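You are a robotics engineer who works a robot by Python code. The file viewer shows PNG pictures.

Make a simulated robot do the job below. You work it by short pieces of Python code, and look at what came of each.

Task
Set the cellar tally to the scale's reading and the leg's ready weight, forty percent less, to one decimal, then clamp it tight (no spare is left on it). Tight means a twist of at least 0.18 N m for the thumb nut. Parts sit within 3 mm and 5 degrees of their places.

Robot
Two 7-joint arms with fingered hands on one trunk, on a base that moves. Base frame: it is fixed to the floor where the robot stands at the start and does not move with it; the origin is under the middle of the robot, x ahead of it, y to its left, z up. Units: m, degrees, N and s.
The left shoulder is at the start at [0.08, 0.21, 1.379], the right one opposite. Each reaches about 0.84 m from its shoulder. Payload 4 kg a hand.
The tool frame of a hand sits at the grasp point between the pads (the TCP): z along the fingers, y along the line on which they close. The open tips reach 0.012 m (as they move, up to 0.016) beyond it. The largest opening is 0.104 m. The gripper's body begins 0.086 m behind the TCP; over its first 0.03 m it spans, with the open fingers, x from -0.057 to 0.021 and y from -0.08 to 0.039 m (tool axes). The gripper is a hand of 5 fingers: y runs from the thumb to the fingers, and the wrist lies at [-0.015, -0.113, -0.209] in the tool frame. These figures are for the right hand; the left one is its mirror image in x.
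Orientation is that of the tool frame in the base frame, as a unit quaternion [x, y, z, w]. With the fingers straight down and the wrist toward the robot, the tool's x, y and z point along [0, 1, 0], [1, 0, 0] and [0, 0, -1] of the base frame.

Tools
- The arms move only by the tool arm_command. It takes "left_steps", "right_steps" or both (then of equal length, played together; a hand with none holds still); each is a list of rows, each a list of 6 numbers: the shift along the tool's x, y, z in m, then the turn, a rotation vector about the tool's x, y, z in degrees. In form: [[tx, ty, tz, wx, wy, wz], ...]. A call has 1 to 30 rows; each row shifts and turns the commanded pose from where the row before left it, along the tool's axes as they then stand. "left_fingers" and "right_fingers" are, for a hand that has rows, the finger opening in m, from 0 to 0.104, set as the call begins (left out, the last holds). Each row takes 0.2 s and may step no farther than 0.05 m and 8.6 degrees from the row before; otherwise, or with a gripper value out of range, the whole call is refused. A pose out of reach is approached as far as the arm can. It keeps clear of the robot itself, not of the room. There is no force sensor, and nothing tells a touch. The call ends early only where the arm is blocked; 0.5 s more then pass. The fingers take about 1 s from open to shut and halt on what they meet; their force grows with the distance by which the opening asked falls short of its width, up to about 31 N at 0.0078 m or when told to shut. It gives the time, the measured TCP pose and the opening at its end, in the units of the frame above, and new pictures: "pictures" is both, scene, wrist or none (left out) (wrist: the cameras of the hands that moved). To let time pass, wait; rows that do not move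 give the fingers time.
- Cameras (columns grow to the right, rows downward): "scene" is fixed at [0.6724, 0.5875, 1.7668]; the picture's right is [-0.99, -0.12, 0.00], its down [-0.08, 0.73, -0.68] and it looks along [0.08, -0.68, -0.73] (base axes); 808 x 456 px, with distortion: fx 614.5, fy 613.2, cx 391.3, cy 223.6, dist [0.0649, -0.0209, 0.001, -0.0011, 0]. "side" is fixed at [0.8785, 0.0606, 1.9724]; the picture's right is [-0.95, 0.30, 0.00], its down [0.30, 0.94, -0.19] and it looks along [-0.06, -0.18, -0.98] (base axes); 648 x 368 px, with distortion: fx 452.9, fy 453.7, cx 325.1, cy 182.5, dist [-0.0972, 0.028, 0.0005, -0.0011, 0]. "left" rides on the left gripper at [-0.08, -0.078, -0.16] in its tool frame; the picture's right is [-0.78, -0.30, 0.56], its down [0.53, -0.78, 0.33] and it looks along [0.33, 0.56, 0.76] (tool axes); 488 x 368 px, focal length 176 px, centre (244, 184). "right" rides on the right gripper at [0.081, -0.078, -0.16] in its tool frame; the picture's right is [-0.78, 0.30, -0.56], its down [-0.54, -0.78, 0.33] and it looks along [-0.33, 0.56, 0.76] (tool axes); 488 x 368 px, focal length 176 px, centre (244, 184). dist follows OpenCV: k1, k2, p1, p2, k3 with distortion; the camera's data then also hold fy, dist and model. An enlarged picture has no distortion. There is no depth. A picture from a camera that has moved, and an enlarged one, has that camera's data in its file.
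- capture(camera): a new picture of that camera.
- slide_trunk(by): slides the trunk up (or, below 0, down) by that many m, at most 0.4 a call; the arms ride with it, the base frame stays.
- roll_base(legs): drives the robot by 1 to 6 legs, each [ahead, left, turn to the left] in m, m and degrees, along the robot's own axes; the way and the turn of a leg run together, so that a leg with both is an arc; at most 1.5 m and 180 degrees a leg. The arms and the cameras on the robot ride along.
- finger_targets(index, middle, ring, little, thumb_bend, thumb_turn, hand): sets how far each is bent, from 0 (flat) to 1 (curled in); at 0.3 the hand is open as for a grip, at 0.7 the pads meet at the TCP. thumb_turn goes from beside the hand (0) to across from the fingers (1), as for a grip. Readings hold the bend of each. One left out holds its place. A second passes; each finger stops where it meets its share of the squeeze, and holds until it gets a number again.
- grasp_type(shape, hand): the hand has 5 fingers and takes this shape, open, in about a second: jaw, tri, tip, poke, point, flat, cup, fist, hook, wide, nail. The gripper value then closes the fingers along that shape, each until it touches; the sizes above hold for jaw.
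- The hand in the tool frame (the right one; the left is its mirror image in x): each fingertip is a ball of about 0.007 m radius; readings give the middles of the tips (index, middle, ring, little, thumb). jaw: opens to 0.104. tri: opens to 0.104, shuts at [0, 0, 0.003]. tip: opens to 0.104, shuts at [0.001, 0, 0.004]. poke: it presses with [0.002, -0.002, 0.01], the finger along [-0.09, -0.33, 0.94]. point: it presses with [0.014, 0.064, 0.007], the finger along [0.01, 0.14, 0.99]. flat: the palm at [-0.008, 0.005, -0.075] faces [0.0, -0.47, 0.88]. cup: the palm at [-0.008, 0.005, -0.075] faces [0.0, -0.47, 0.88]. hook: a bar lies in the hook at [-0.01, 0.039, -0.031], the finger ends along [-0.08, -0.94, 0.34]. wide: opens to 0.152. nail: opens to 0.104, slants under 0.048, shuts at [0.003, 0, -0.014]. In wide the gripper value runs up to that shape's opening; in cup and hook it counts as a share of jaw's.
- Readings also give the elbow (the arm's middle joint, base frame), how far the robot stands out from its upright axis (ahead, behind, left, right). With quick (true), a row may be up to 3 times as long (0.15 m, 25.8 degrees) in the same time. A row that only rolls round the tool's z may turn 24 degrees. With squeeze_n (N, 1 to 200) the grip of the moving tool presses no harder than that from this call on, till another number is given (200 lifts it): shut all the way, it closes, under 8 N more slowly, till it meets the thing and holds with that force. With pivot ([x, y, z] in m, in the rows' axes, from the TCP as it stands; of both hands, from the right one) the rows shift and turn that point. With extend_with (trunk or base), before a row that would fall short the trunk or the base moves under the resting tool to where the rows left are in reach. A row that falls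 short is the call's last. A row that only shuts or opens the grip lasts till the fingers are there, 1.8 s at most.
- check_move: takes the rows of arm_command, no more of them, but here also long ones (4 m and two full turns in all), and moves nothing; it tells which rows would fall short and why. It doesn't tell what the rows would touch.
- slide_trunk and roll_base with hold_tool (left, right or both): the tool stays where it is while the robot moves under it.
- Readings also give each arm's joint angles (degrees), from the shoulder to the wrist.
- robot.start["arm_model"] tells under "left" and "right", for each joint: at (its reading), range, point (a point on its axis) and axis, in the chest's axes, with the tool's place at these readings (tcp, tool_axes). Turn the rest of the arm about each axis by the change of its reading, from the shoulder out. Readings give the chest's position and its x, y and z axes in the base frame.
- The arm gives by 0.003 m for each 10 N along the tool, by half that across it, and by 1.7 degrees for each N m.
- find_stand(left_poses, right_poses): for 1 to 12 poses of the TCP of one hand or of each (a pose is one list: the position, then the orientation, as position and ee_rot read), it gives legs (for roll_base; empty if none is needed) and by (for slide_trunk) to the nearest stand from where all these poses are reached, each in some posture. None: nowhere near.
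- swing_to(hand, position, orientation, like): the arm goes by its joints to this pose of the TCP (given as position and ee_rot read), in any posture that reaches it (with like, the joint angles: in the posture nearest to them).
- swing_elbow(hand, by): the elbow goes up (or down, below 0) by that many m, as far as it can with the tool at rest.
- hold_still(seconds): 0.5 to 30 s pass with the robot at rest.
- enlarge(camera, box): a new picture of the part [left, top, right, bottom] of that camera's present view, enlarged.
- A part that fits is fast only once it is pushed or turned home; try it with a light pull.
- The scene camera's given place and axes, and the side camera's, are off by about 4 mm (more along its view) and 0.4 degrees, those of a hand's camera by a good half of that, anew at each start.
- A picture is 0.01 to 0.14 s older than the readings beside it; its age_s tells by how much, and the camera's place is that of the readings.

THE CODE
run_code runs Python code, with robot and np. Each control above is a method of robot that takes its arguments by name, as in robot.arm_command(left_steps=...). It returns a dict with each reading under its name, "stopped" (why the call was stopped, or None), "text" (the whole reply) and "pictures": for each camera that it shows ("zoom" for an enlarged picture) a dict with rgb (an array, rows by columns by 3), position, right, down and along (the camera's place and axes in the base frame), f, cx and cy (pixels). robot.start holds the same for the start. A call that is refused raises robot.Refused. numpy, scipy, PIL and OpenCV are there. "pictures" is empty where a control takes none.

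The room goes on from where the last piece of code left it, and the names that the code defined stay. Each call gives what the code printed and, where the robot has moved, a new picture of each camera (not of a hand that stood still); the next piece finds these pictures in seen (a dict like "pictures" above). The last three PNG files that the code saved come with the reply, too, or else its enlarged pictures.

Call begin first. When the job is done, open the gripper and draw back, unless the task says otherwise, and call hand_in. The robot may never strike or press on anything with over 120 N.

Request:
begin()

```text
The code runs in /workdir/runs/start0.
time: 0.0
left_position: [0.4151, 0.1911, 1.154]
left_ee_rot: [0.707, 0.707, -0.001, 0.0]
left_finger_gap: 0.1038
left_shape: jaw
left_bend: [0.3, 0.3, 0.3, 0.3, 0.3, 0.97]
left_fingertips: [[-0.0057, 0.0576, 0.0032], [0.0115, 0.0588, 0.0038], [0.0292, 0.0596, -0.0003], [0.043, 0.0569, -0.0186], [-0.0003, -0.0591, 0.0019]]
left_joint angles: [-2.2, 21.3, 1.5, 129.7, -1.0, -113.9, -0.2]
left_elbow: [0.1685, 0.2061, 1.0922]
right_position: [0.5584, -0.2327, 1.1632]
right_ee_rot: [0.707, 0.707, 0.0, -0.001]
right_finger_gap: 0.1036
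right_shape: jaw
right_bend: [0.3, 0.3, 0.3, 0.3, 0.3, 0.97]
right_fingertips: [[0.006, 0.0576, 0.0034], [-0.0115, 0.0593, 0.0038], [-0.028, 0.0596, 0.0001], [-0.0435, 0.0569, -0.0187], [0.0, -0.0592, 0.0018]]
right_joint angles: [17.3, 40.9, -15.0, 98.4, 11.5, -100.4, 3.5]
right_elbow: [0.2498, -0.2674, 1.1398]
trunk travel left (down, up): [-0.754, 0.086]
robot x, y, heading: [-0.0016, -0.0016, -0.2]
stands out: [0.633, 0.27, 0.277, 0.322]
chest position: [0.004, 0.0006, 1.3786]
chest axes: [[1.0, 0.0, -0.0024], [0.0, 1.0, 0.0002], [0.0024, -0.0002, 1.0]]
at 0 s; pictures: scene, right, left, side
```

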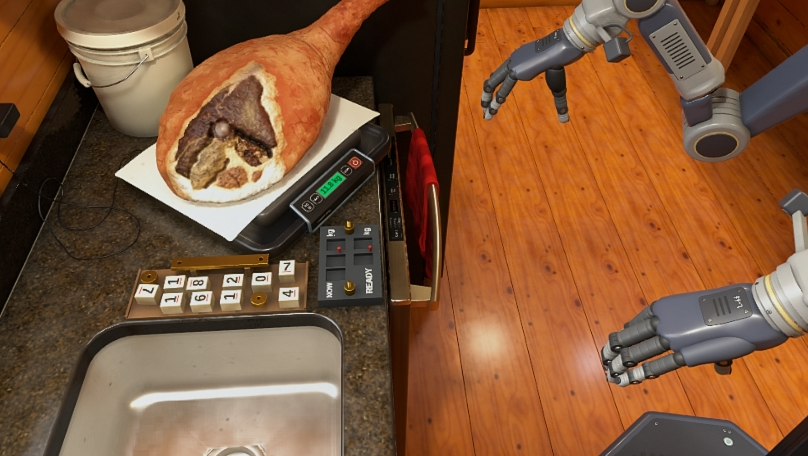

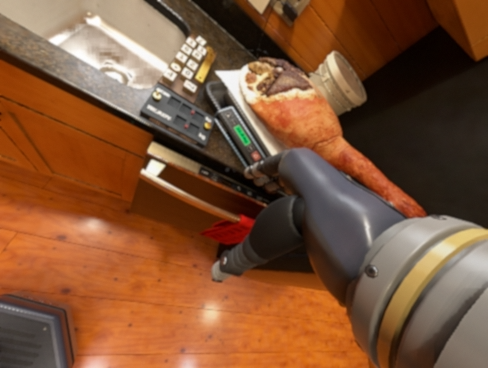

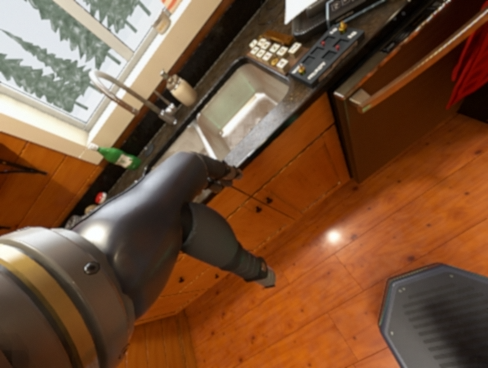

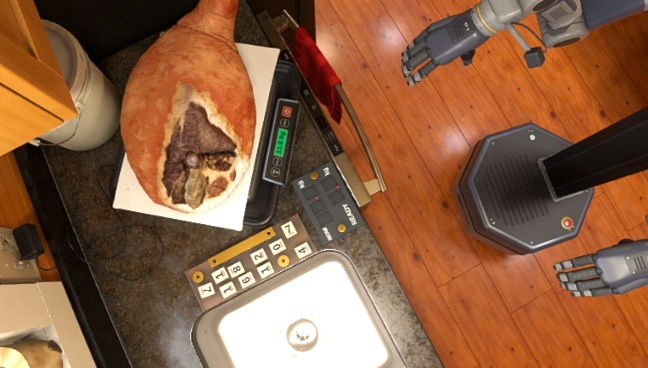

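```python
from PIL import Image
import cv2, json
def save(p,name):
    Image.fromarray(p['rgb']).save(name)
r=robot.enlarge(camera='scene',box=[280,130,400,240]); print(r['text']); p=r['pictures']['zoom']; print({k:v for k,v in p.items() if k!='rgb'}, p['rgb'].shape)
r=robot.enlarge(camera='scene',box=[300,210,410,320])
r=robot.enlarge(camera='scene',box=[120,235,320,330])
print(robot.start.keys()); print(robot.start['arm_model'])
```

```text
4.13 times; it has an f, cx and cy of its own
{'position': array([0.6724, 0.5875, 1.7668]), 'right': array([-0.9933, -0.1156,  0.    ]), 'down': array([-0.0847,  0.7273, -0.6811]), 'along': array([ 0.0788, -0.6765, -0.7322]), 'f': 2539.7, 'cx': 615.3, 'cy': 387.1, 'age_s': 0.045} (455, 808, 3)
dict_keys(['stopped', 'text', 'time', 'left_position', 'left_ee_rot', 'left_finger_gap', 'left_shape', 'left_bend', 'left_fingertips', 'left_joint angles', 'left_elbow', 'right_position', 'right_ee_rot', 'right_finger_gap', 'right_shape', 'right_bend', 'right_fingertips', 'right_joint angles', 'right_elbow', 'trunk travel left (down, up)', 'robot x, y, heading', 'stands out', 'chest position', 'chest axes', 'pictures', 'arm_model'])
{'left': {'at': [-2.17, 21.34, 1.55, 129.7, -0.97, -113.95, -0.15], 'range': [[-107.0, 107.0], [-66.0, 124.0], [-147.0, 147.0], [2.0, 147.0], [-164.0, 164.0], [-115.0, 115.0], [-172.0, 172.0]], 'point': [[0.0765, 0.2103, 0.0702], [0.0767, 0.2103, 0.0002], [0.1096, 0.209, -0.0835], [0.1678, 0.2063, -0.2863], [0.1966, 0.2068, -0.1925], [0.295, 0.2074, -0.0138], [0.3373, 0.2073, -0.0696]], 'axis': [[-0.0024, 0.0002, 1.0], [-0.0379, -0.9993, 0.0001], [-0.3658, 0.014, 0.9306], [-0.0128, -0.9999, 0.01], [-0.4823, -0.0026, -0.876], [0.0021, -1.0, 0.0018], [-0.6048, 0.0002, 0.7964]], 'slides': [False, False, False, False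, False, False, False], 'tcp': [0.4092, 0.1923, -0.2226], 'tool_axes': [[0.0001, 1.0, -0.0002], [1.0, -0.0001, 0.0038], [0.0038, -0.0002, -1.0]]}, 'right': {'at': [17.27, 40.95, -15.01, 98.35, 11.54, -100.4, 3.46], 'range': [[-107.0, 107.0], [-66.0, 124.0], [-147.0, 147.0], [2.0, 147.0], [-164.0, 164.0], [-115.0, 115.0], [-172.0, 172.0]], 'point': [[0.0765, -0.2097, 0.0703], [0.0767, -0.2097, 0.0003], [0.1332, -0.2272, -0.0675], [0.2495, -0.2687, -0.2385], [0.2994, -0.2593, -0.1546], [0.4367, -0.2473, -0.0041], [0.479, -0.2472, -0.0599]], 'axis': [[0.0024, -0.0002, -1.0], [-0.2968, -0.9549, -0.0005], [0.6277, -0.1947, -0.7537], [-0.1003, -0.9804, 0.1697], [0.6726, 0.0589, 0.7376], [0.0484, -0.9982, 0.0356], [0.6049, 0.001, -0.7963]], 'slides': [False, False, False, False, False, False, False], 'tcp': [0.5509, -0.2321, -0.2129], 'tool_axes': [[-0.0004, 1.0, 0.0009], [1.0, 0.0004, 0.0039], [0.0039, 0.0009, -1.0]]}}
at 0 s; pictures: 002_zoom.png, 003_zoom.png, 004_zoom.png
```

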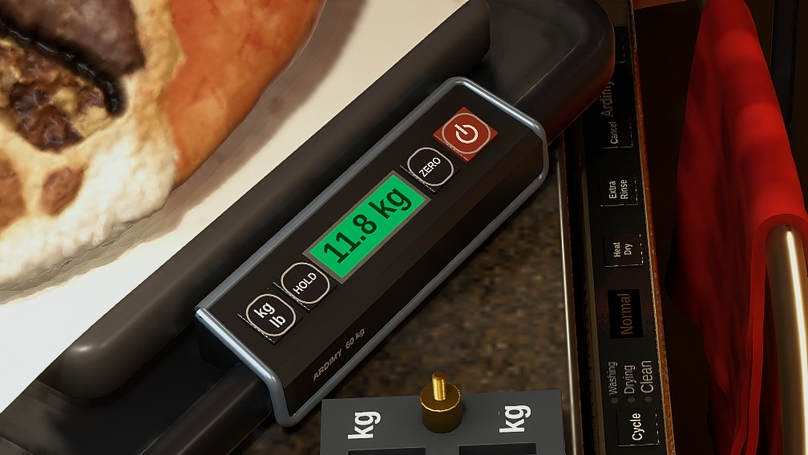

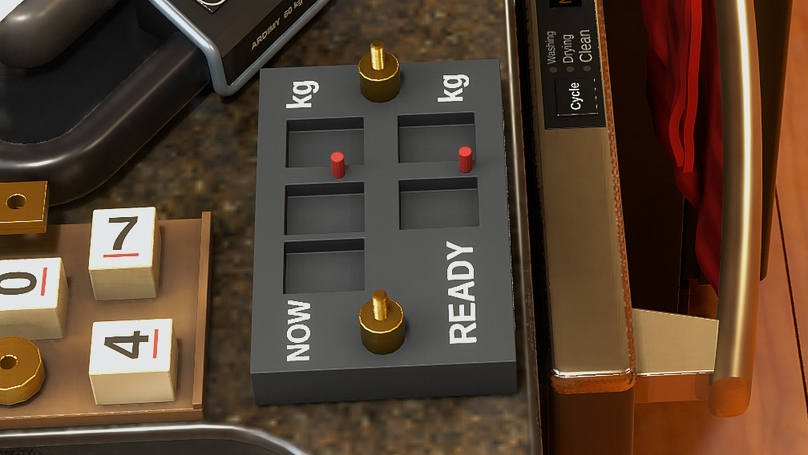

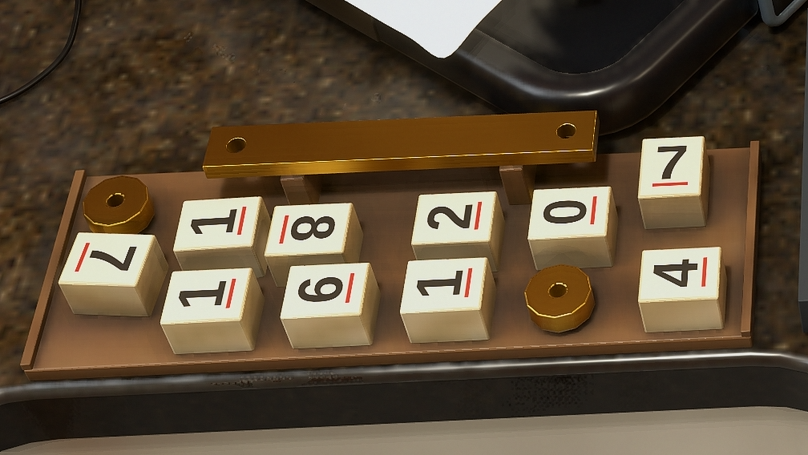

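```python
Z={}
Z['side_board']=robot.enlarge(camera='side',box=[265,160,385,250])['pictures']['zoom']
Z['side_tray']=robot.enlarge(camera='side',box=[180,210,320,310])['pictures']['zoom']
Z['side_scale']=robot.enlarge(camera='side',box=[240,100,330,190])['pictures']['zoom']
for k,p in Z.items(): print(k,{k:v for k,v in p.items() if k!='rgb'}, p['rgb'].shape)
print({k:v for k,v in robot.start['pictures']['side'].items() if k!='rgb'})
print({k:v for k,v in robot.start['pictures']['right'].items() if k!='rgb'})
```

```text
side_board {'position': array([0.8785, 0.0606, 1.9724]), 'right': array([-0.9536,  0.301 ,  0.    ]), 'down': array([ 0.2953,  0.9358, -0.1925]), 'along': array([-0.0579, -0.1836, -0.9813]), 'f': 1870.1, 'cx': 324.1, 'cy': 92.9, 'age_s': 0.05} (372, 648, 3)
side_tray {'position': array([0.8785, 0.0606, 1.9724]), 'right': array([-0.9536,  0.301 ,  0.    ]), 'down': array([ 0.2953,  0.9358, -0.1925]), 'along': array([-0.0579, -0.1836, -0.9813]), 'f': 1654.1, 'cx': 602.4, 'cy': -100.3, 'age_s': 0.05} (372, 648, 3)
side_scale {'position': array([0.8785, 0.0606, 1.9724]), 'right': array([-0.9536,  0.301 ,  0.    ]), 'down': array([ 0.2953,  0.9358, -0.1925]), 'along': array([-0.0579, -0.1836, -0.9813]), 'f': 1864.8, 'cx': 489.9, 'cy': 341.1, 'age_s': 0.05} (372, 648, 3)
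{'position': array([0.8785, 0.0606, 1.9724]), 'right': array([-0.9536,  0.301 ,  0.    ]), 'down': array([ 0.2953,  0.9358, -0.1925]), 'along': array([-0.0579, -0.1836, -0.9813]), 'f': 452.9, 'cx': 325.1, 'cy': 182.5, 'fy': 453.7, 'dist': array([-0.0972,  0.028 ,  0.0005, -0.0011,  0.    ]), 'model': 'radial', 'age_s': 0.05}
{'position': array([ 0.4786, -0.1527,  1.3209]), 'right': array([ 0.2975, -0.7763,  0.5557]), 'down': array([-0.7774, -0.5349, -0.3309]), 'along': array([ 0.5542, -0.3336, -0.7627]), 'f': 176.3, 'cx': 244.0, 'cy': 184.0, 'age_s': 0.025}
at 0 s; pictures: 005_zoom.png, 006_zoom.png, 007_zoom.png
```

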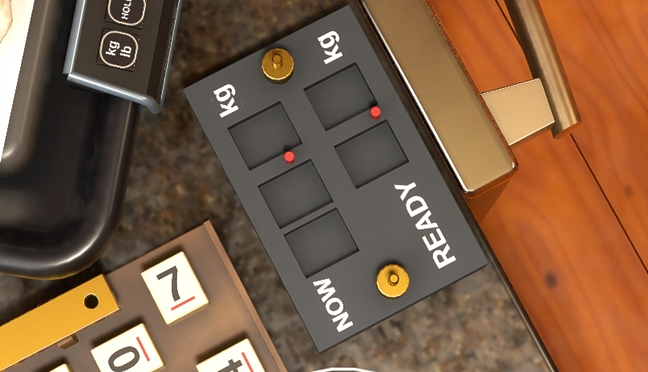

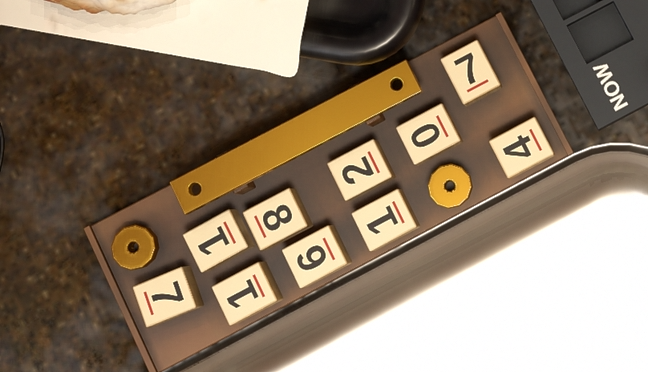

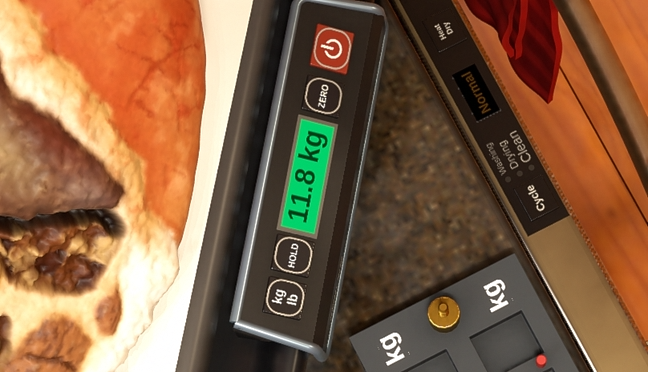

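```python
def ray(p,u,v):
    if 'dist' in p and p.get('dist') is not None and np.any(p['dist']):
        K=np.array([[p['f'],0,p['cx']],[0,p.get('fy',p['f']),p['cy']],[0,0,1.]])
        xy=cv2.undistortPoints(np.array([[[u,v]]],float),K,np.array(p['dist'],float))[0,0]
        x,y=xy
    else:
        x=(u-p['cx'])/p['f']; y=(v-p['cy'])/p['f']
    d=np.array(p['along'])+x*np.array(p['right'])+y*np.array(p['down'])
    return np.array(p['position'],float), d/np.linalg.norm(d)
def tri(*obs):
    A=np.zeros((3,3));b=np.zeros(3);rs=[]
    for p,u,v in obs:
        o,d=ray(p,u,v); M=np.eye(3)-np.outer(d,d); A+=M;b+=M@o; rs.append((o,M))
    X=np.linalg.solve(A,b)
    return X,[float(np.linalg.norm(M@(X-o))) for o,M in rs]
def onz(p,u,v,z):
    o,d=ray(p,u,v); return o+d*(z-o[2])/d[2]
def proj(p,X):
    q=np.array(X)-np.array(p['position']); 
    x=q@p['right']/(q@p['along']); y=q@p['down']/(q@p['along'])
    if 'dist' in p and p.get('dist') is not None:
        k1,k2,p1,p2,k3=p['dist']; r2=x*x+y*y; k=1+k1*r2+k2*r2*r2+k3*r2**3
        x,y=x*k+2*p1*x*y+p2*(r2+2*x*x), y*k+p1*(r2+2*y*y)+2*p2*x*y
    return np.array([p['cx']+p['f']*x,p['cy']+p.get('fy',p['f'])*y])
def zoom(cam,box):
    return robot.enlarge(camera=cam,box=[int(round(b)) for b in box])['pictures']['zoom']
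def zoomat(cam,X,w=None):
    p=robot.start['pictures'][cam]; u,v=proj(p,X); H,W=p['rgb'].shape[:2]
    w=w or W/6; h=w*H/W
    return zoom(cam,[u-w/2,v-h/2,u+w/2,v+h/2])
np.set_printoptions(precision=4,suppress=True,linewidth=150)
Z['sc_b']=zoom('scene',[275,215,445,311])
Z['sd_b']=zoom('side',[270,160,415,243])
Z['sc_t']=zoom('scene',[125,235,315,325])
for k in ['sc_b','sd_b','sc_t']:
    im=Image.fromarray(Z[k]['rgb']); im.resize((im.width*2,im.height*2),Image.LANCZOS).save(k+'.png')
```

```text
at 0 s; pictures: sc_b.png, sd_b.png, sc_t.png
```

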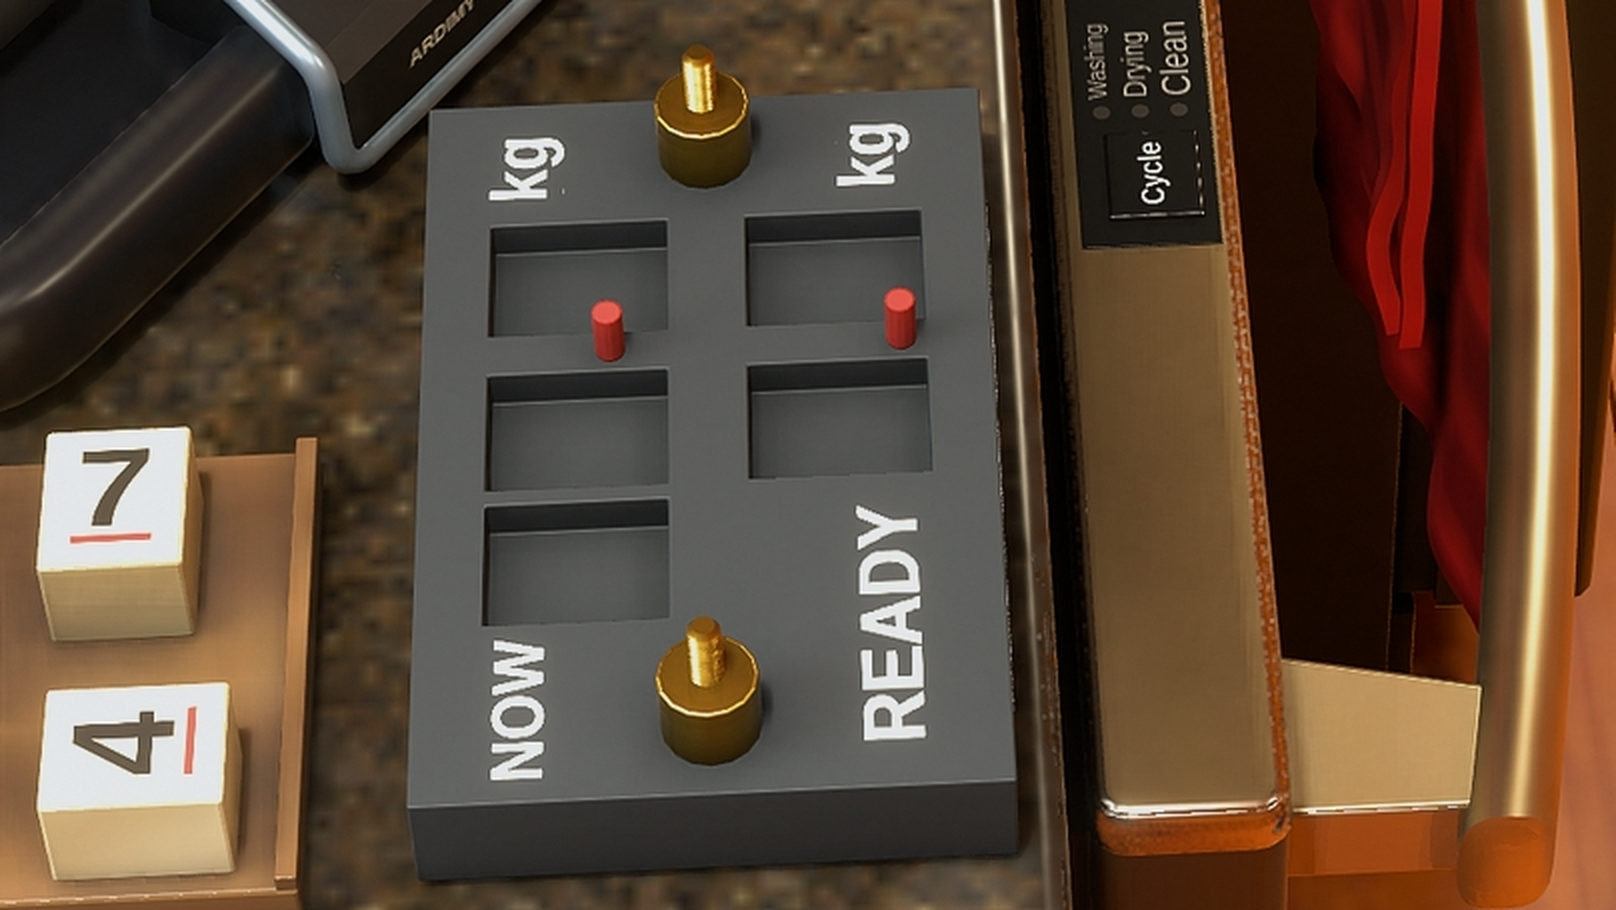

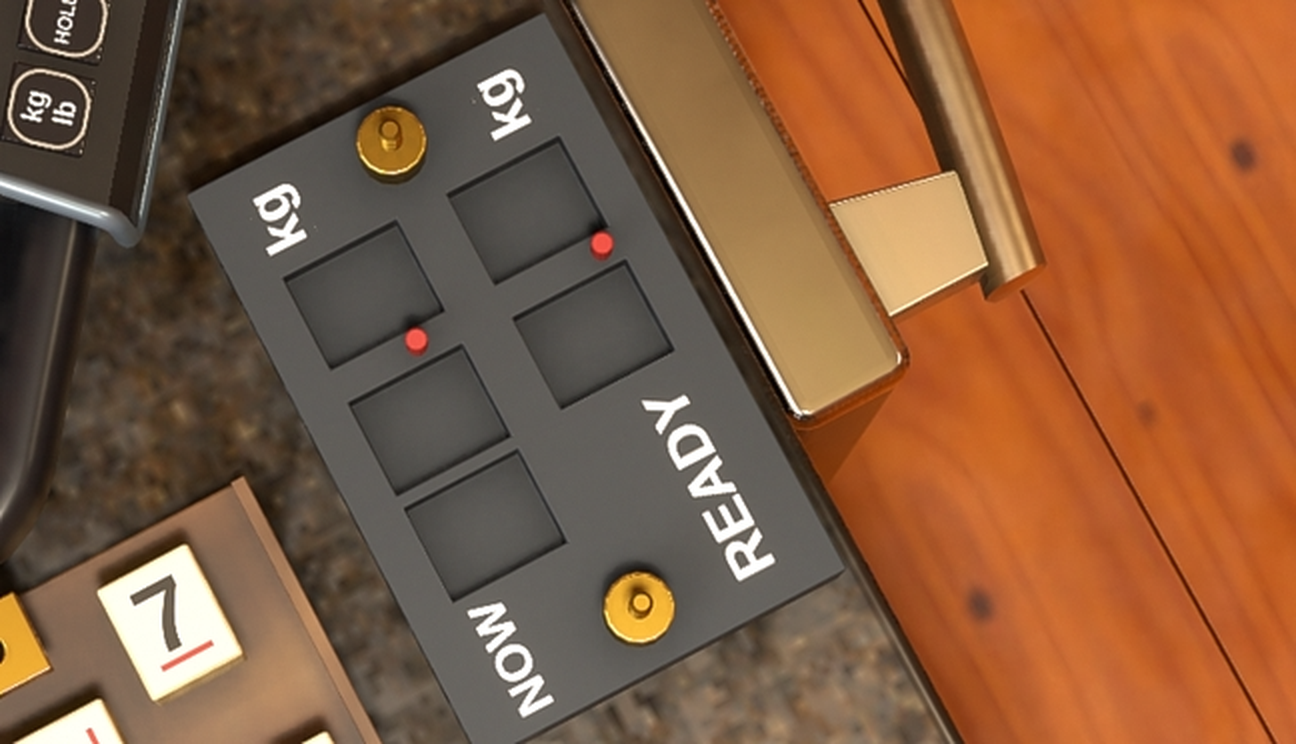

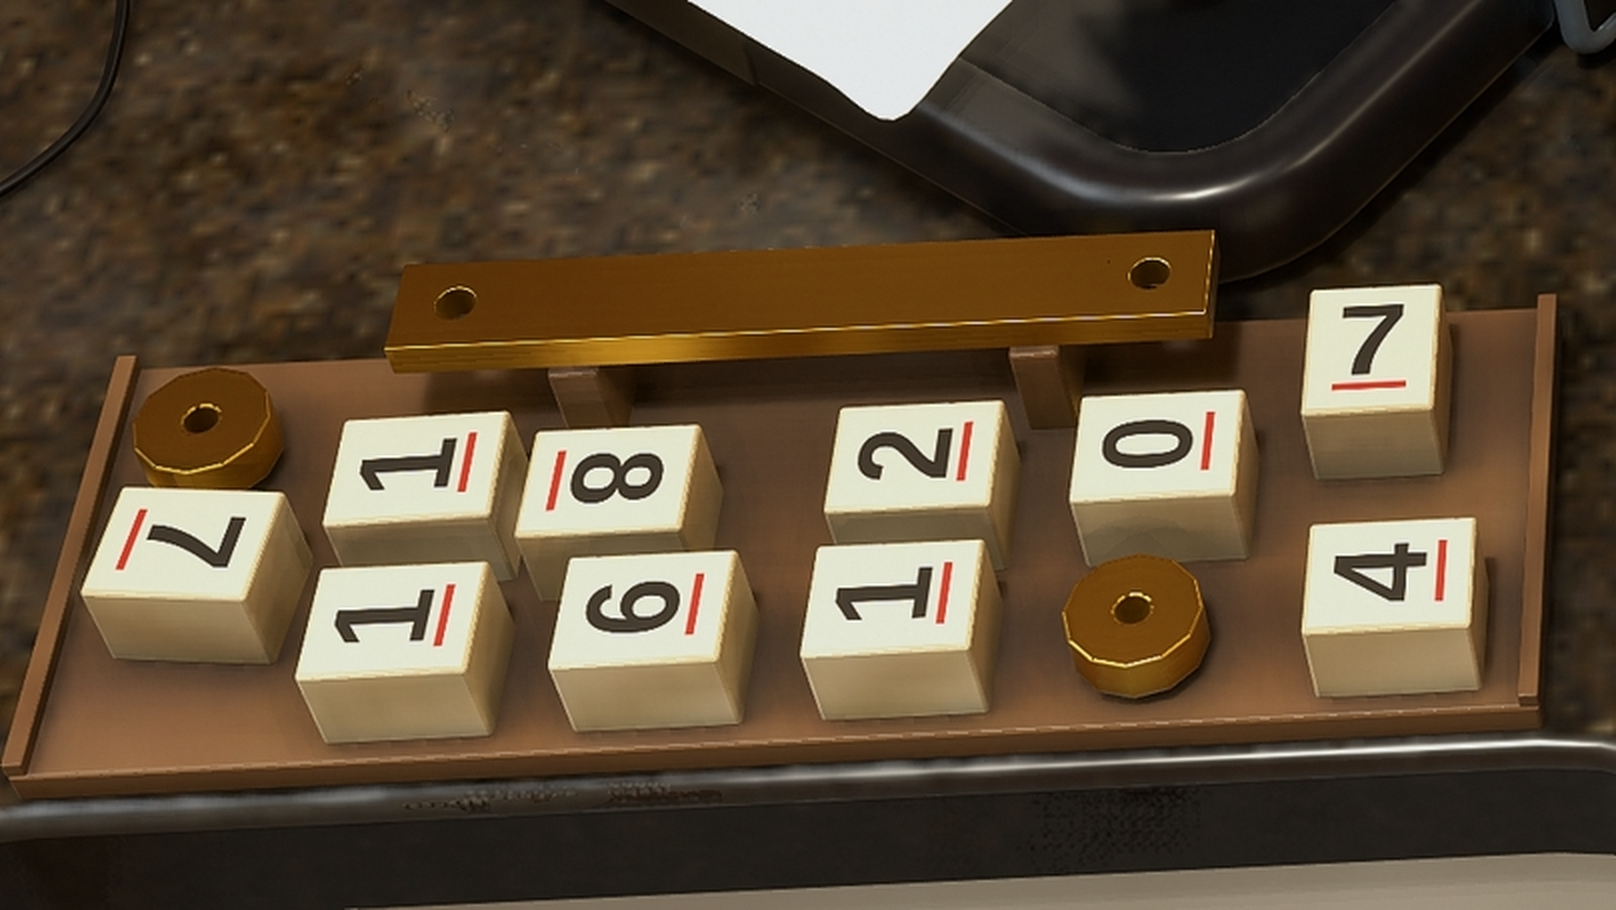

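```python
def h(u,v): return (u+0.5)/2-0.5,(v+0.5)/2-0.5
a,b=Z['sc_b'],Z['sd_b']
pts={'c_backR':((430,110),(188,195)),'c_frontR':((978,88),(544,13)),'c_frontL':((1016,778),(843,569)),
'N3_bR':((492,227),(285,279)),'N3_fR':((668,219),(397,222)),'N3_bL':((489,337),(331,369)),
'N2_bR':((487,377),(349,403)),'N2_fR':((668,369),(463,346)),'N2_bL':((485,492),(397,495)),'N2_fL':((668,483),(510,437)),
'N1_bR':((485,508),(405,510)),'N1_fR':((669,499),(518,451)),'N1_bL':((483,626),(453,601)),'N1_fL':((669,618),(566,542)),
'R2_bR':((745,216),(448,195)),'R2_fR':((921,209),(559,138)),'R2_bL':((748,326),(496,284)),
'R1_bR':((749,366),(514,318)),'R1_fR':((928,358),(626,261)),'R1_bL':((751,479),(562,408)),'R1_fL':((932,470),(673,351)),
'dotN':((607,312),(416,340)),'dotR':((899,300),(602,243)),
'studR_top':((697,55),(390,129)),'studL_top':((703,629),(640,603)),'postR':((702,105),(391,141)),'postL':((708,676),(639,608))}
P={}
for k,(s,d) in pts.items():
    P[k],e=tri((a,*h(*s)),(b,*h(*d))); print(k,P[k],np.round(e,4))
Z['sd_t']=zoom('side',[180,212,325,312])
im=Image.fromarray(Z['sd_t']['rgb']); im.resize((im.width*2,im.height*2),Image.LANCZOS).save('sd_t.png')
```

```text
c_backR [ 0.8921 -0.1602  0.9328] [0.0007 0.0007]
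c_frontR [ 0.7874 -0.1793  0.9315] [0.001 0.001]
c_frontL [ 0.7589 -0.0149  0.9328] [0.0008 0.0008]
N3_bR [ 0.8743 -0.1309  0.9337] [0.0007 0.0007]
N3_fR [ 0.8415 -0.1367  0.9337] [0.001 0.001]
N3_bL [ 0.8698 -0.1047  0.9326] [0.0006 0.0006]
N2_bR [ 0.8681 -0.0946  0.9332] [0.0005 0.0005]
N2_fR [ 0.8351 -0.1     0.9335] [0.0007 0.0007]
N2_bL [ 0.8634 -0.0679  0.9327] [0.0004 0.0004]
N2_fL [ 0.8306 -0.0735  0.9329] [0.0007 0.0007]
N1_bR [ 0.8625 -0.0634  0.9336] [0.0005 0.0005]
N1_fR [ 0.8297 -0.0694  0.9335] [0.0007 0.0007]
N1_bL [ 0.8578 -0.0372  0.9329] [0.0004 0.0004]
N1_fL [ 0.8252 -0.0431  0.9325] [0.0006 0.0006]
R2_bR [ 0.8268 -0.1395  0.9334] [0.0007 0.0007]
R2_fR [ 0.794  -0.1455  0.9328] [0.001 0.001]
R2_bL [ 0.822  -0.1132  0.9323] [0.0006 0.0006]
R1_bR [ 0.8202 -0.1031  0.9328] [0.0006 0.0006]
R1_fR [ 0.7874 -0.1088  0.9328] [0.0009 0.0009]
R1_bL [ 0.8156 -0.0767  0.9323] [0.0005 0.0005]
R1_fL [ 0.7831 -0.0824  0.9325] [0.0008 0.0008]
dotN [ 0.8466 -0.1035  0.9442] [0.0008 0.0008]
dotR [ 0.7931 -0.1134  0.9435] [0.0006 0.0006]
studR_top [ 0.8373 -0.1553  0.9604] [0.0007 0.0007]
studL_top [ 0.8137 -0.02    0.9609] [0.0005 0.0005]
postR [ 0.8372 -0.1552  0.9464] [0.0009 0.0009]
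postL [ 0.8135 -0.0199  0.9475] [0.0005 0.0005]
at 0 s; pictures: sd_t.png
```

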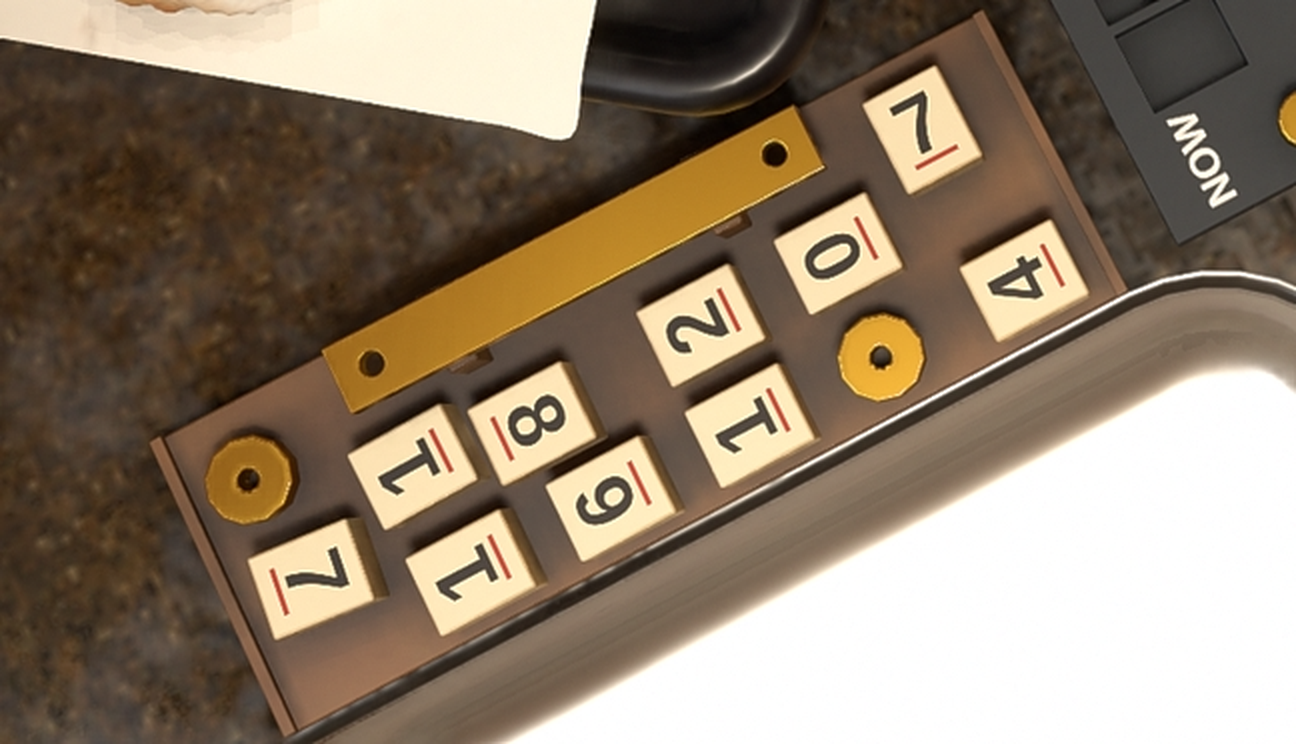

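```python
a,b=Z['sc_t'],Z['sd_t']
# corners in scene zoom order: TL,TR,BR,BL
tiles={
'7far':([(122,488),(283,491),(249,601),(81,596)],[(247,556),(347,518),(375,601),(277,640)]),
'1a':([(344,420),(510,411),(491,517),(322,527)],[(347,453),(441,404),(480,480),(386,531)]),
'1b':([(323,568),(488,560),(466,673),(295,681)],[(405,558),(499,508),(538,585),(443,636)]),
'8':([(536,431),(699,424),(681,531),(514,537)],[(467,409),(562,361),(599,437),(505,486)]),
'6':([(571,558),(739,549),(720,661),(548,670)],[(545,483),(639,434),(678,511),(585,562)]),
'2':([(840,408),(1004,401),(993,506),(824,514)],[(637,311),(729,263),(766,339),(673,387)]),
'1c':([(818,546),(984,539),(972,649),(800,657)],[(684,412),(777,362),(817,438),(724,488)]),
'0':([(1080,398),(1244,390),(1238,494),(1069,502)],[(773,241),(865,192),(904,266),(812,315)]),
'7near':([(1311,290),(1440,284),(1435,407),(1300,413)],[(863,101),(936,64),(983,156),(910,195)]),
'4':([(1310,524),(1475,517),(1472,627),(1301,634)],[(959,267),(1051,220),(1089,294),(998,342)]),
'bar':([(405,266),(1214,231),(1210,312),(386,350)],[(321,352),(793,106),(824,168),(353,413)]),
}
T={}
for k,(s,d) in tiles.items():
    C=np.array([tri((a,*h(*s[i])),(b,*h(*d[i])))[0] for i in range(4)])
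    e1=(C[0]-C[1]+C[3]-C[2])/2; e2=(C[3]-C[0]+C[2]-C[1])/2
    T[k]=C; print(k,C.mean(0),'len',np.linalg.norm(e1).round(4),np.linalg.norm(e2).round(4),'yaw',np.degrees(np.arctan2(e1[1],e1[0])).round(1),(np.degrees(np.arctan2(e2[1],e2[0]))-90).round(1))
for k,(s,d) in {'nutfar':((202,418),(248,480)),'nutnear':((1133,608),(880,357)),'holefar':((455,302),(371,363)),'holenear':((1149,273),(774,153)),'trayrimTL':((125,356),(156,440)),'trayrimTR':((1548,295),(980,13))}.items():
    P[k],e=tri((a,*h(*s)),(b,*h(*d))); print(k,P[k],np.round(e,4))
# heights by vertical edges
def zbelow(p,X,uv):
    zs=np.linspace(X[2]-0.05,X[2]+0.02,701); d=[np.linalg.norm(proj(p,[X[0],X[1],z])-np.array(h(*uv))) for z in zs]; i=np.argmin(d); return zs[i],d[i]
print('tile4 bottom',zbelow(a,T['4'][3],(1315,697)),zbelow(a,T['4'][2],(1481,689)))
print('tile7 bottom',zbelow(a,T['7near'][3],(1315,479)))
print('bar bottom',zbelow(a,T['bar'][3],(394,372)),zbelow(a,T['bar'][2],(1213,337)))
print('pocket floor',zbelow(Z['sc_b'],P['N2_bR'],(493,405)))
print('board bottom',zbelow(Z['sc_b'],P['c_frontL'],(1018,851)))
print('nut dia',np.linalg.norm(onz(b,*h(837,355),P['nutnear'][2])-onz(b,*h(925,360),P['nutnear'][2])), 'hole',np.linalg.norm(onz(b,*h(868,357),P['nutnear'][2])-onz(b,*h(892,357),P['nutnear'][2])))
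print('bar hole',np.linalg.norm(onz(a,*h(1128,274),P['holenear'][2])-onz(a,*h(1171,272),P['holenear'][2])))
s=Z['sc_b']
print('stud',np.linalg.norm(onz(s,*h(687,640),0.958)-onz(s,*h(721,640),0.958)),'post',np.linalg.norm(onz(s,*h(656,678),0.947)-onz(s,*h(760,676),0.947)))
print('stud dist',np.linalg.norm(P['postR']-P['postL']),'hole dist',np.linalg.norm(P['holefar']-P['holenear']))
```

```text
7far [1.1445 0.0215 0.9412] len 0.0321 0.0266 yaw 3.7 5.8
1a [ 1.1064 -0.0013  0.9412] len 0.032 0.0265 yaw 10.6 11.9
1b [1.0979 0.0342 0.9411] len 0.0316 0.0262 yaw 10.5 10.6
8 [ 1.0682 -0.0029  0.9411] len 0.0319 0.0262 yaw 9.7 10.6
6 [1.0513 0.0258 0.9405] len 0.0319 0.0267 yaw 10.6 10.9
2 [ 1.0109 -0.0161  0.94  ] len 0.032 0.026 yaw 10.1 10.2
1c [1.0049 0.0176 0.9406] len 0.0319 0.0263 yaw 10.7 11.3
0 [ 0.9644 -0.0244  0.94  ] len 0.0321 0.026 yaw 10.7 11.3
7near [ 0.9285 -0.0534  0.9398] len 0.0258 0.0329 yaw 10.3 10.5
4 [0.9121 0.0009 0.9398] len 0.0319 0.0258 yaw 9.9 10.5
bar [ 1.0407 -0.0464  0.9507] len 0.1603 0.0214 yaw 10.3 11.3
nutfar [ 1.1571 -0.0134  0.9342] [0.0007 0.0007]
nutnear [0.9617 0.0094 0.9327] [0.0005 0.0005]
holefar [ 1.1082 -0.0346  0.9516] [0.0006 0.0006]
holenear [ 0.9738 -0.059   0.9501] [0.0004 0.0004]
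trayrimTL [ 1.1844 -0.0344  0.9239] [0.0005 0.0005]
trayrimTR [ 0.9013 -0.0854  0.9215] [0.0004 0.0004]
tile4 bottom (np.float64(0.9191604592259445), np.float64(0.2587402209874027)) (np.float64(0.9189451905718129), np.float64(0.20371663646104743))
tile7 bottom (np.float64(0.9195724427290835), np.float64(1.1740116036245078))
bar bottom (np.float64(0.9440810382145044), np.float64(0.7883621091842477)) (np.float64(0.9426146547345637), np.float64(1.6721848029168525))
pocket floor (np.float64(0.9249594284028713), np.float64(2.807936449052491))
board bottom (np.float64(0.9111692159217444), np.float64(2.6328860351031973))
nut dia 0.027350578858784308 hole 0.0074403673488918996
bar hole 0.008517302028853122
stud 0.005915855480760624 post 0.01822774827956015
stud dist 0.1373420339485814 hole dist 0.13651903492384435
at 0 s; pictures: none, as the robot has not moved
```

```python
from scipy.spatial.transform import Rotation as Rot
S={'r':robot.start}
def st(r):
    S['r']=r
    if r['stopped']: print('STOPPED:',r['stopped'])
    return r
ims=[]
for sh in ['tip','nail']:
    r=st(robot.grasp_type(shape=sh,hand='right'))
    for g in [0.06,0.045,0.038,0.030,0.02]:
        r=st(robot.arm_command(right_steps=[[0]*6]*3,right_fingers=g))
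        print(sh,g,r['right_finger_gap'],r['right_bend'],r['right_fingertips'])
        if g==0.038:
            p=zoom('scene',[460,20,640,140]); ims.append(p['rgb'])
            q=robot.capture(camera='right')['pictures']['right']; save(q,f'wr_{sh}.png')
Image.fromarray(np.vstack(ims)).save('shapes.png')
print(r['text'])
```

```text
tip 0.06 0.0597 [0.46, 0.93, 0.95, 0.96, 0.49, 1.0] [[0.0002, 0.0366, 0.0041], [-0.0085, -0.0042, -0.0469], [-0.025, -0.0076, -0.0549], [-0.0362, -0.0084, -0.0627], [-0.0001, -0.0373, 0.0034]]
tip 0.045 0.0429 [0.52, 0.93, 0.95, 0.96, 0.54, 1.0] [[-0.0002, 0.0292, 0.0036], [-0.0085, -0.0042, -0.0469], [-0.025, -0.0076, -0.0549], [-0.0375, -0.0081, -0.0604], [-0.0011, -0.031, 0.0027]]
tip 0.038 0.035 [0.55, 0.93, 0.95, 0.96, 0.56, 1.0] [[0.0012, 0.026, 0.0048], [-0.0085, -0.0042, -0.0469], [-0.025, -0.0076, -0.0549], [-0.036, -0.0082, -0.0616], [-0.0008, -0.0264, 0.0026]]
tip 0.03 0.0312 [0.59, 0.93, 0.95, 0.96, 0.58, 1.0] [[0.0004, 0.0223, 0.0036], [-0.0085, -0.0042, -0.0469], [-0.025, -0.0076, -0.0549], [-0.0363, -0.0085, -0.0615], [0.0006, -0.0226, 0.003]]
tip 0.02 0.0176 [0.62, 0.93, 0.95, 0.96, 0.63, 1.0] [[-0.0001, 0.0177, 0.0042], [-0.0082, -0.004, -0.0462], [-0.0256, -0.0066, -0.0552], [-0.0365, -0.008, -0.0617], [-0.0002, -0.0179, 0.0038]]
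nail 0.06 0.0606 [0.51, 0.93, 0.95, 0.96, 0.38, 1.0] [[0.0007, 0.0374, -0.0049], [-0.0082, -0.004, -0.0462], [-0.0256, -0.0066, -0.0552], [-0.0365, -0.008, -0.0617], [0.0002, -0.0382, -0.0059]]
nail 0.045 0.0447 [0.61, 0.93, 0.95, 0.96, 0.4, 1.0] [[0.0016, 0.0299, -0.0139], [-0.0082, -0.004, -0.0462], [-0.0255, -0.0072, -0.0543], [-0.0365, -0.008, -0.0617], [0.0011, -0.0301, -0.0144]]
nail 0.038 0.0376 [0.66, 0.93, 0.95, 0.96, 0.46, 1.0] [[0.0025, 0.0256, -0.0134], [-0.0086, -0.0038, -0.0481], [-0.0252, -0.0066, -0.0562], [-0.0371, -0.0076, -0.0616], [0.0027, -0.0251, -0.0155]]
nail 0.03 0.03 [0.7, 0.93, 0.95, 0.96, 0.5, 1.0] [[0.0013, 0.0222, -0.014], [-0.0086, -0.0048, -0.0481], [-0.0251, -0.0074, -0.0548], [-0.0361, -0.0086, -0.0625], [0.0018, -0.0235, -0.0155]]
nail 0.02 0.0194 [0.72, 0.93, 0.95, 0.96, 0.5, 1.0] [[0.0032, 0.0177, -0.0133], [-0.0086, -0.0048, -0.0481], [-0.0251, -0.0074, -0.0548], [-0.0368, -0.0078, -0.0616], [0.0028, -0.018, -0.015]]
time: 16.5
left_position: [0.4155, 0.1913, 1.154]
left_ee_rot: [0.707, 0.707, -0.001, 0.0]
left_finger_gap: 0.1038
left_shape: jaw
left_bend: [0.3, 0.3, 0.3, 0.3, 0.3, 0.97]
left_fingertips: [[-0.0057, 0.0576, 0.0032], [0.0115, 0.0588, 0.0038], [0.0292, 0.0596, -0.0003], [0.043, 0.0569, -0.0186], [-0.0003, -0.0591, 0.0019]]
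left_joint angles: [-2.1, 21.4, 1.6, 129.6, -1.0, -114.0, -0.2]
left_elbow: [0.1723, 0.2048, 1.0913]
right_position: [0.5542, -0.2334, 1.1641]
right_ee_rot: [0.707, 0.707, 0.0, -0.001]
right_finger_gap: 0.0194
right_shape: nail
right_bend: [0.72, 0.93, 0.95, 0.96, 0.5, 1.0]
right_fingertips: [[0.0032, 0.0177, -0.0133], [-0.0086, -0.0048, -0.0481], [-0.0251, -0.0074, -0.0548], [-0.0368, -0.0078, -0.0616], [0.0028, -0.018, -0.015]]
right_joint angles: [17.3, 40.9, -15.0, 98.7, 11.6, -100.7, 3.5]
right_elbow: [0.2525, -0.2661, 1.1396]
right joints allow a turn about the tool's z of: [150.0, -140.0]
trunk travel left (down, up): [-0.754, 0.086]
robot x, y, heading: [-0.0016, -0.0016, -0.2]
stands out: [0.615, 0.27, 0.277, 0.322]
chest position: [0.004, 0.0006, 1.3785]
chest axes: [[1.0, 0.0, -0.0024], [0.0, 1.0, 0.0002], [0.0024, -0.0002, 1.0]]
at 17 s; pictures: scene, right, side, wr_tip.png, wr_nail.png, shapes.png
```

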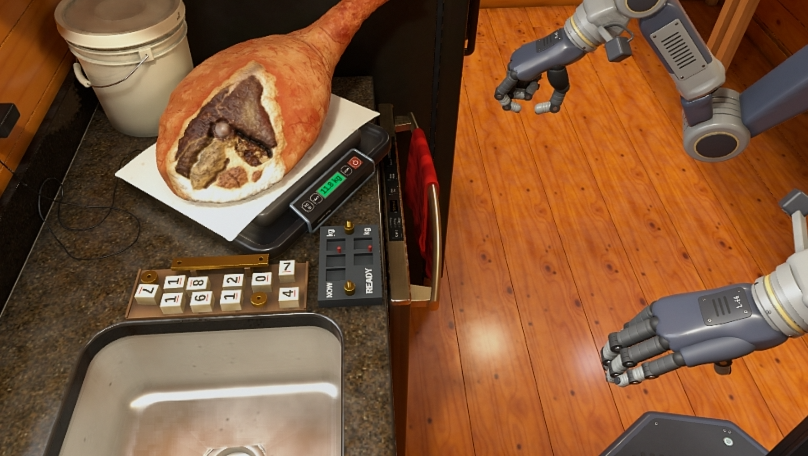

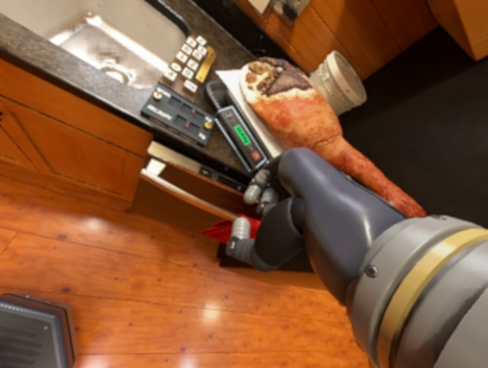

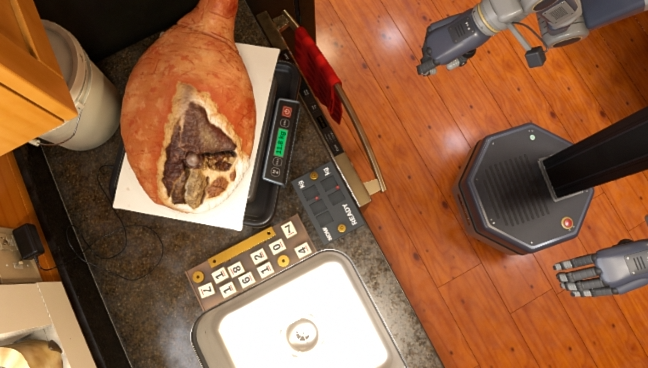

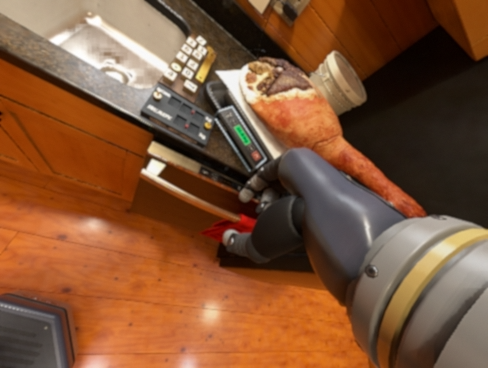

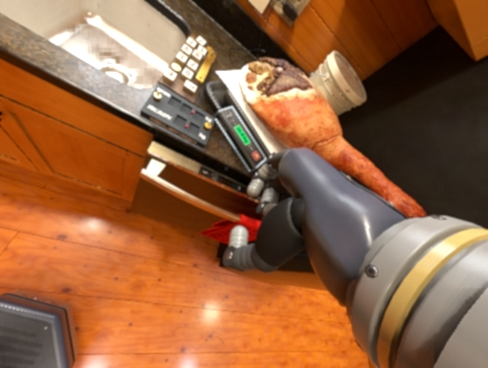

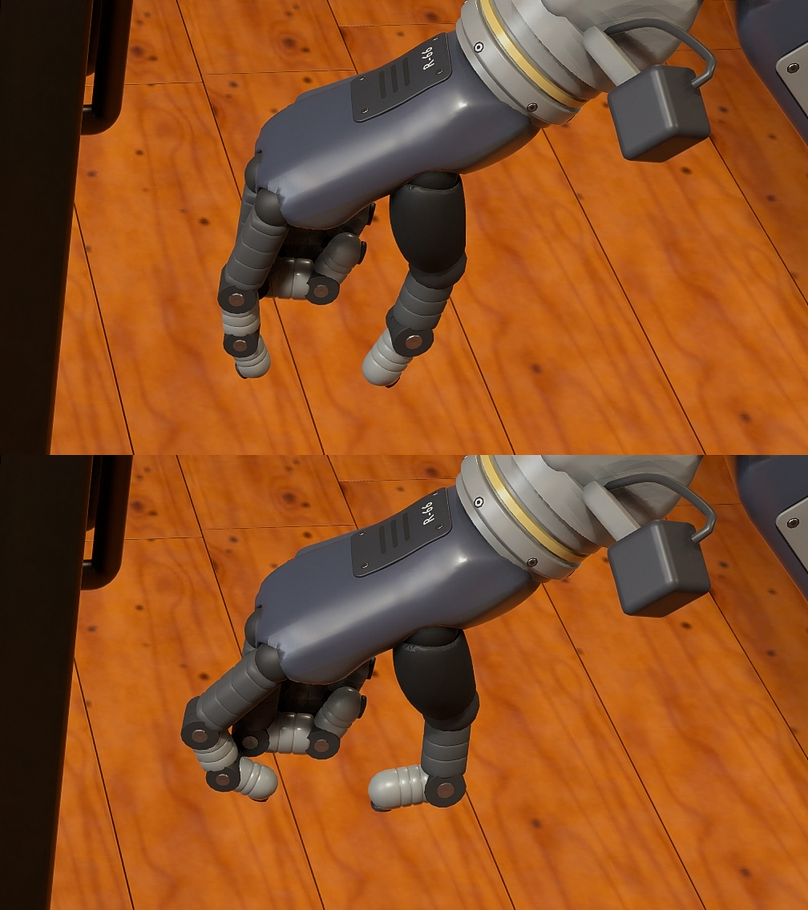

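```python
sc,sd=robot.start['pictures']['scene'],robot.start['pictures']['side']
TH=np.radians(10.2); U=np.array([np.cos(TH),np.sin(TH),0]); V=np.array([-np.sin(TH),np.cos(TH),0]); W=np.array([0,0,1.])
B=np.array([U,V,W]).T
def uv(X): return B.T@np.array(X)
def xyz(q): return B@np.array(q)
print('paper corner',uv(tri((Z['sc_t'],*h(890,119)),(Z['sd_t'],*h(573,138)))[0]))
print('disp corner',uv(tri((Z['sc_b'],*h(350,168)),(Z['sd_b'],*h(130,243)))[0]))
print('handle end',uv(tri((Z['sc_b'],*h(1507,830)),(Z['sd_b'],*h(1015,278)))[0]))
print('door corner',uv(tri((Z['sc_b'],*h(1285,805)),(Z['sd_b'],*h(905,358)))[0]))
for k,(s,d) in {'bone':((221,128),(192,160)),'paper far':((115,175),(113,207)),'paper R':((380,113),(280,49)),'power':((355,162),(287,111)),'cutTop':((257,63),(184,85))}.items():
    X,e=tri((sc,*s),(sd,*d)); print(k,uv(X),e)
for k in P: P[k]=np.array(P[k])
for k in ['c_backR','c_frontR','c_frontL','postR','postL']: print(k,uv(P[k]))
for k in T: print(k,uv(T[k].mean(0)))
# arm model
AM=robot.start['arm_model']
def fk(hand,q,full=False):
    m=AM[hand]; R=np.eye(3); t=np.zeros(3); pts=[]
    for i in range(7):
        a=np.array(m['axis'][i]); a=a/np.linalg.norm(a); p=np.array(m['point'][i])
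        pts.append(R@p+t)
        Ri=Rot.from_rotvec(a*np.radians(q[i]-m['at'][i])).as_matrix()
        t=t+R@(p-Ri@p); R=R@Ri
    X=R@np.array(m['tcp'])+t; Rt=R@np.array(m['tool_axes']).T
    return (X,Rt,pts) if full else (X,Rt)
r=S['r']; X,Rt=fk('right',r['right_joint angles']); print(np.array(r['chest position'])+np.array(r['chest axes']).T@X, r['right_position'])
from scipy.optimize import least_squares
def Rdown(yaw):
    a=np.radians(yaw); y=np.array([np.cos(a),np.sin(a),0]); z=np.array([0,0,-1.]); return np.array([np.cross(y,z),y,z]).T
def ik(hand,X,R,q0):
    rg=np.array(AM[hand]['range']); q0=np.clip(q0,rg[:,0]+3.1,rg[:,1]-3.1)
    def f(q):
        x,r=fk(hand,q); return np.r_[(x-X)*1000,np.degrees(Rot.from_matrix(r@R.T).as_rotvec())*3,(q-q0)*0.01]
    s=least_squares(f,q0,bounds=(rg[:,0]+3,rg[:,1]-3),max_nfev=60)
    return s.x,np.linalg.norm(s.fun[:6])
```

```text
paper corner [ 0.9993 -0.2609  0.9659]
disp corner [ 0.8676 -0.3145  0.9181]
handle end [ 0.6467 -0.2049  0.8307]
door corner [ 0.6907 -0.197   0.854 ]
bone [ 1.0103 -0.4154  1.0902] [0.0011031200585260139, 0.0011031200585262602]
paper far [ 1.2385 -0.4475  0.962 ] [0.0018735074736257913, 0.0018735074736256204]
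paper R [ 0.7246 -0.6175  0.9587] [0.0013885731941100112, 0.0013885731941099939]
power [ 0.7814 -0.468   0.9534] [0.0007661759957964821, 0.000766175995796284]
cutTop [ 0.9537 -0.5489  1.1332] [0.0025048246579458026, 0.0025048246579464704]
c_backR [ 0.8496 -0.3157  0.9328]
c_frontR [ 0.7432 -0.316   0.9315]
c_frontL [ 0.7442 -0.1491  0.9328]
postR [ 0.7965 -0.301   0.9464]
postL [ 0.7971 -0.1637  0.9475]
7far [ 1.1302 -0.1815  0.9412]
1a [ 1.0886 -0.1972  0.9412]
1b [ 1.0866 -0.1608  0.9411]
8 [ 1.0508 -0.192   0.9411]
6 [ 1.0393 -0.1608  0.9405]
2 [ 0.9921 -0.1949  0.94  ]
1c [ 0.9921 -0.1606  0.9406]
0 [ 0.9449 -0.1948  0.94  ]
7near [ 0.9043 -0.217   0.9398]
4 [ 0.8978 -0.1606  0.9398]
bar [ 1.0161 -0.23    0.9507]
[ 0.5529 -0.2312  1.165 ] [0.5542, -0.2334, 1.1641]
at 17 s; pictures: none, as the robot has not moved
```

```python
def yawrange(hand,X,q0):
    q,e=ik(hand,X,Rdown(0),np.array(q0))
    if e>1: return None,round(e,1)
    out=[]
    for sgn in (-1,1):
        qq=q.copy(); last=0
        for a in range(15,181,15):
            qq,e=ik(hand,X,Rdown(sgn*a),qq)
            if e>1: break
            last=sgn*a
        out.append(last)
    return out
q0=S['r']['right_joint angles']
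tg={'1a':(1.089,-0.197,0.94),'nutfar':(1.136,-0.218,0.93),'bar':(1.03,-0.23,0.95),'7':(0.904,-0.217,0.94),'sR':(0.797,-0.301,0.96),'sL':(0.797,-0.164,0.96)}
for ub,vb,zc in [(0.42,-0.05,1.3786),(0.42,-0.05,1.28),(0.42,-0.05,1.2),(0.42,0.05,1.28),(0.42,-0.15,1.28)]:
    print(ub,vb,zc,{k:yawrange('right',np.array(v)-[ub+0.004,vb,zc],q0) for k,v in tg.items()})
```

```text
0.42 -0.05 1.3786 {'1a': [-60, 60], 'nutfar': [-30, 30], 'bar': [-90, 90], '7': [-165, 180], 'sR': [-180, 180], 'sL': [-180, 180]}
0.42 -0.05 1.28 {'1a': [-75, 75], 'nutfar': [-60, 45], 'bar': [-105, 105], '7': [-180, 180], 'sR': [-180, 180], 'sL': [-180, 180]}
0.42 -0.05 1.2 {'1a': [-75, 75], 'nutfar': [-60, 60], 'bar': [-120, 105], '7': [-180, 180], 'sR': [-180, 180], 'sL': [-180, 180]}
0.42 0.05 1.28 {'1a': [-90, 60], 'nutfar': [-60, 30], 'bar': [-120, 90], '7': [-180, 180], 'sR': [-180, 180], 'sL': [-180, 180]}
0.42 -0.15 1.28 {'1a': [-60, 75], 'nutfar': [-30, 45], 'bar': [-90, 105], '7': [-165, 180], 'sR': [-180, 180], 'sL': [-165, 180]}
at 17 s; pictures: none, as the robot has not moved
```

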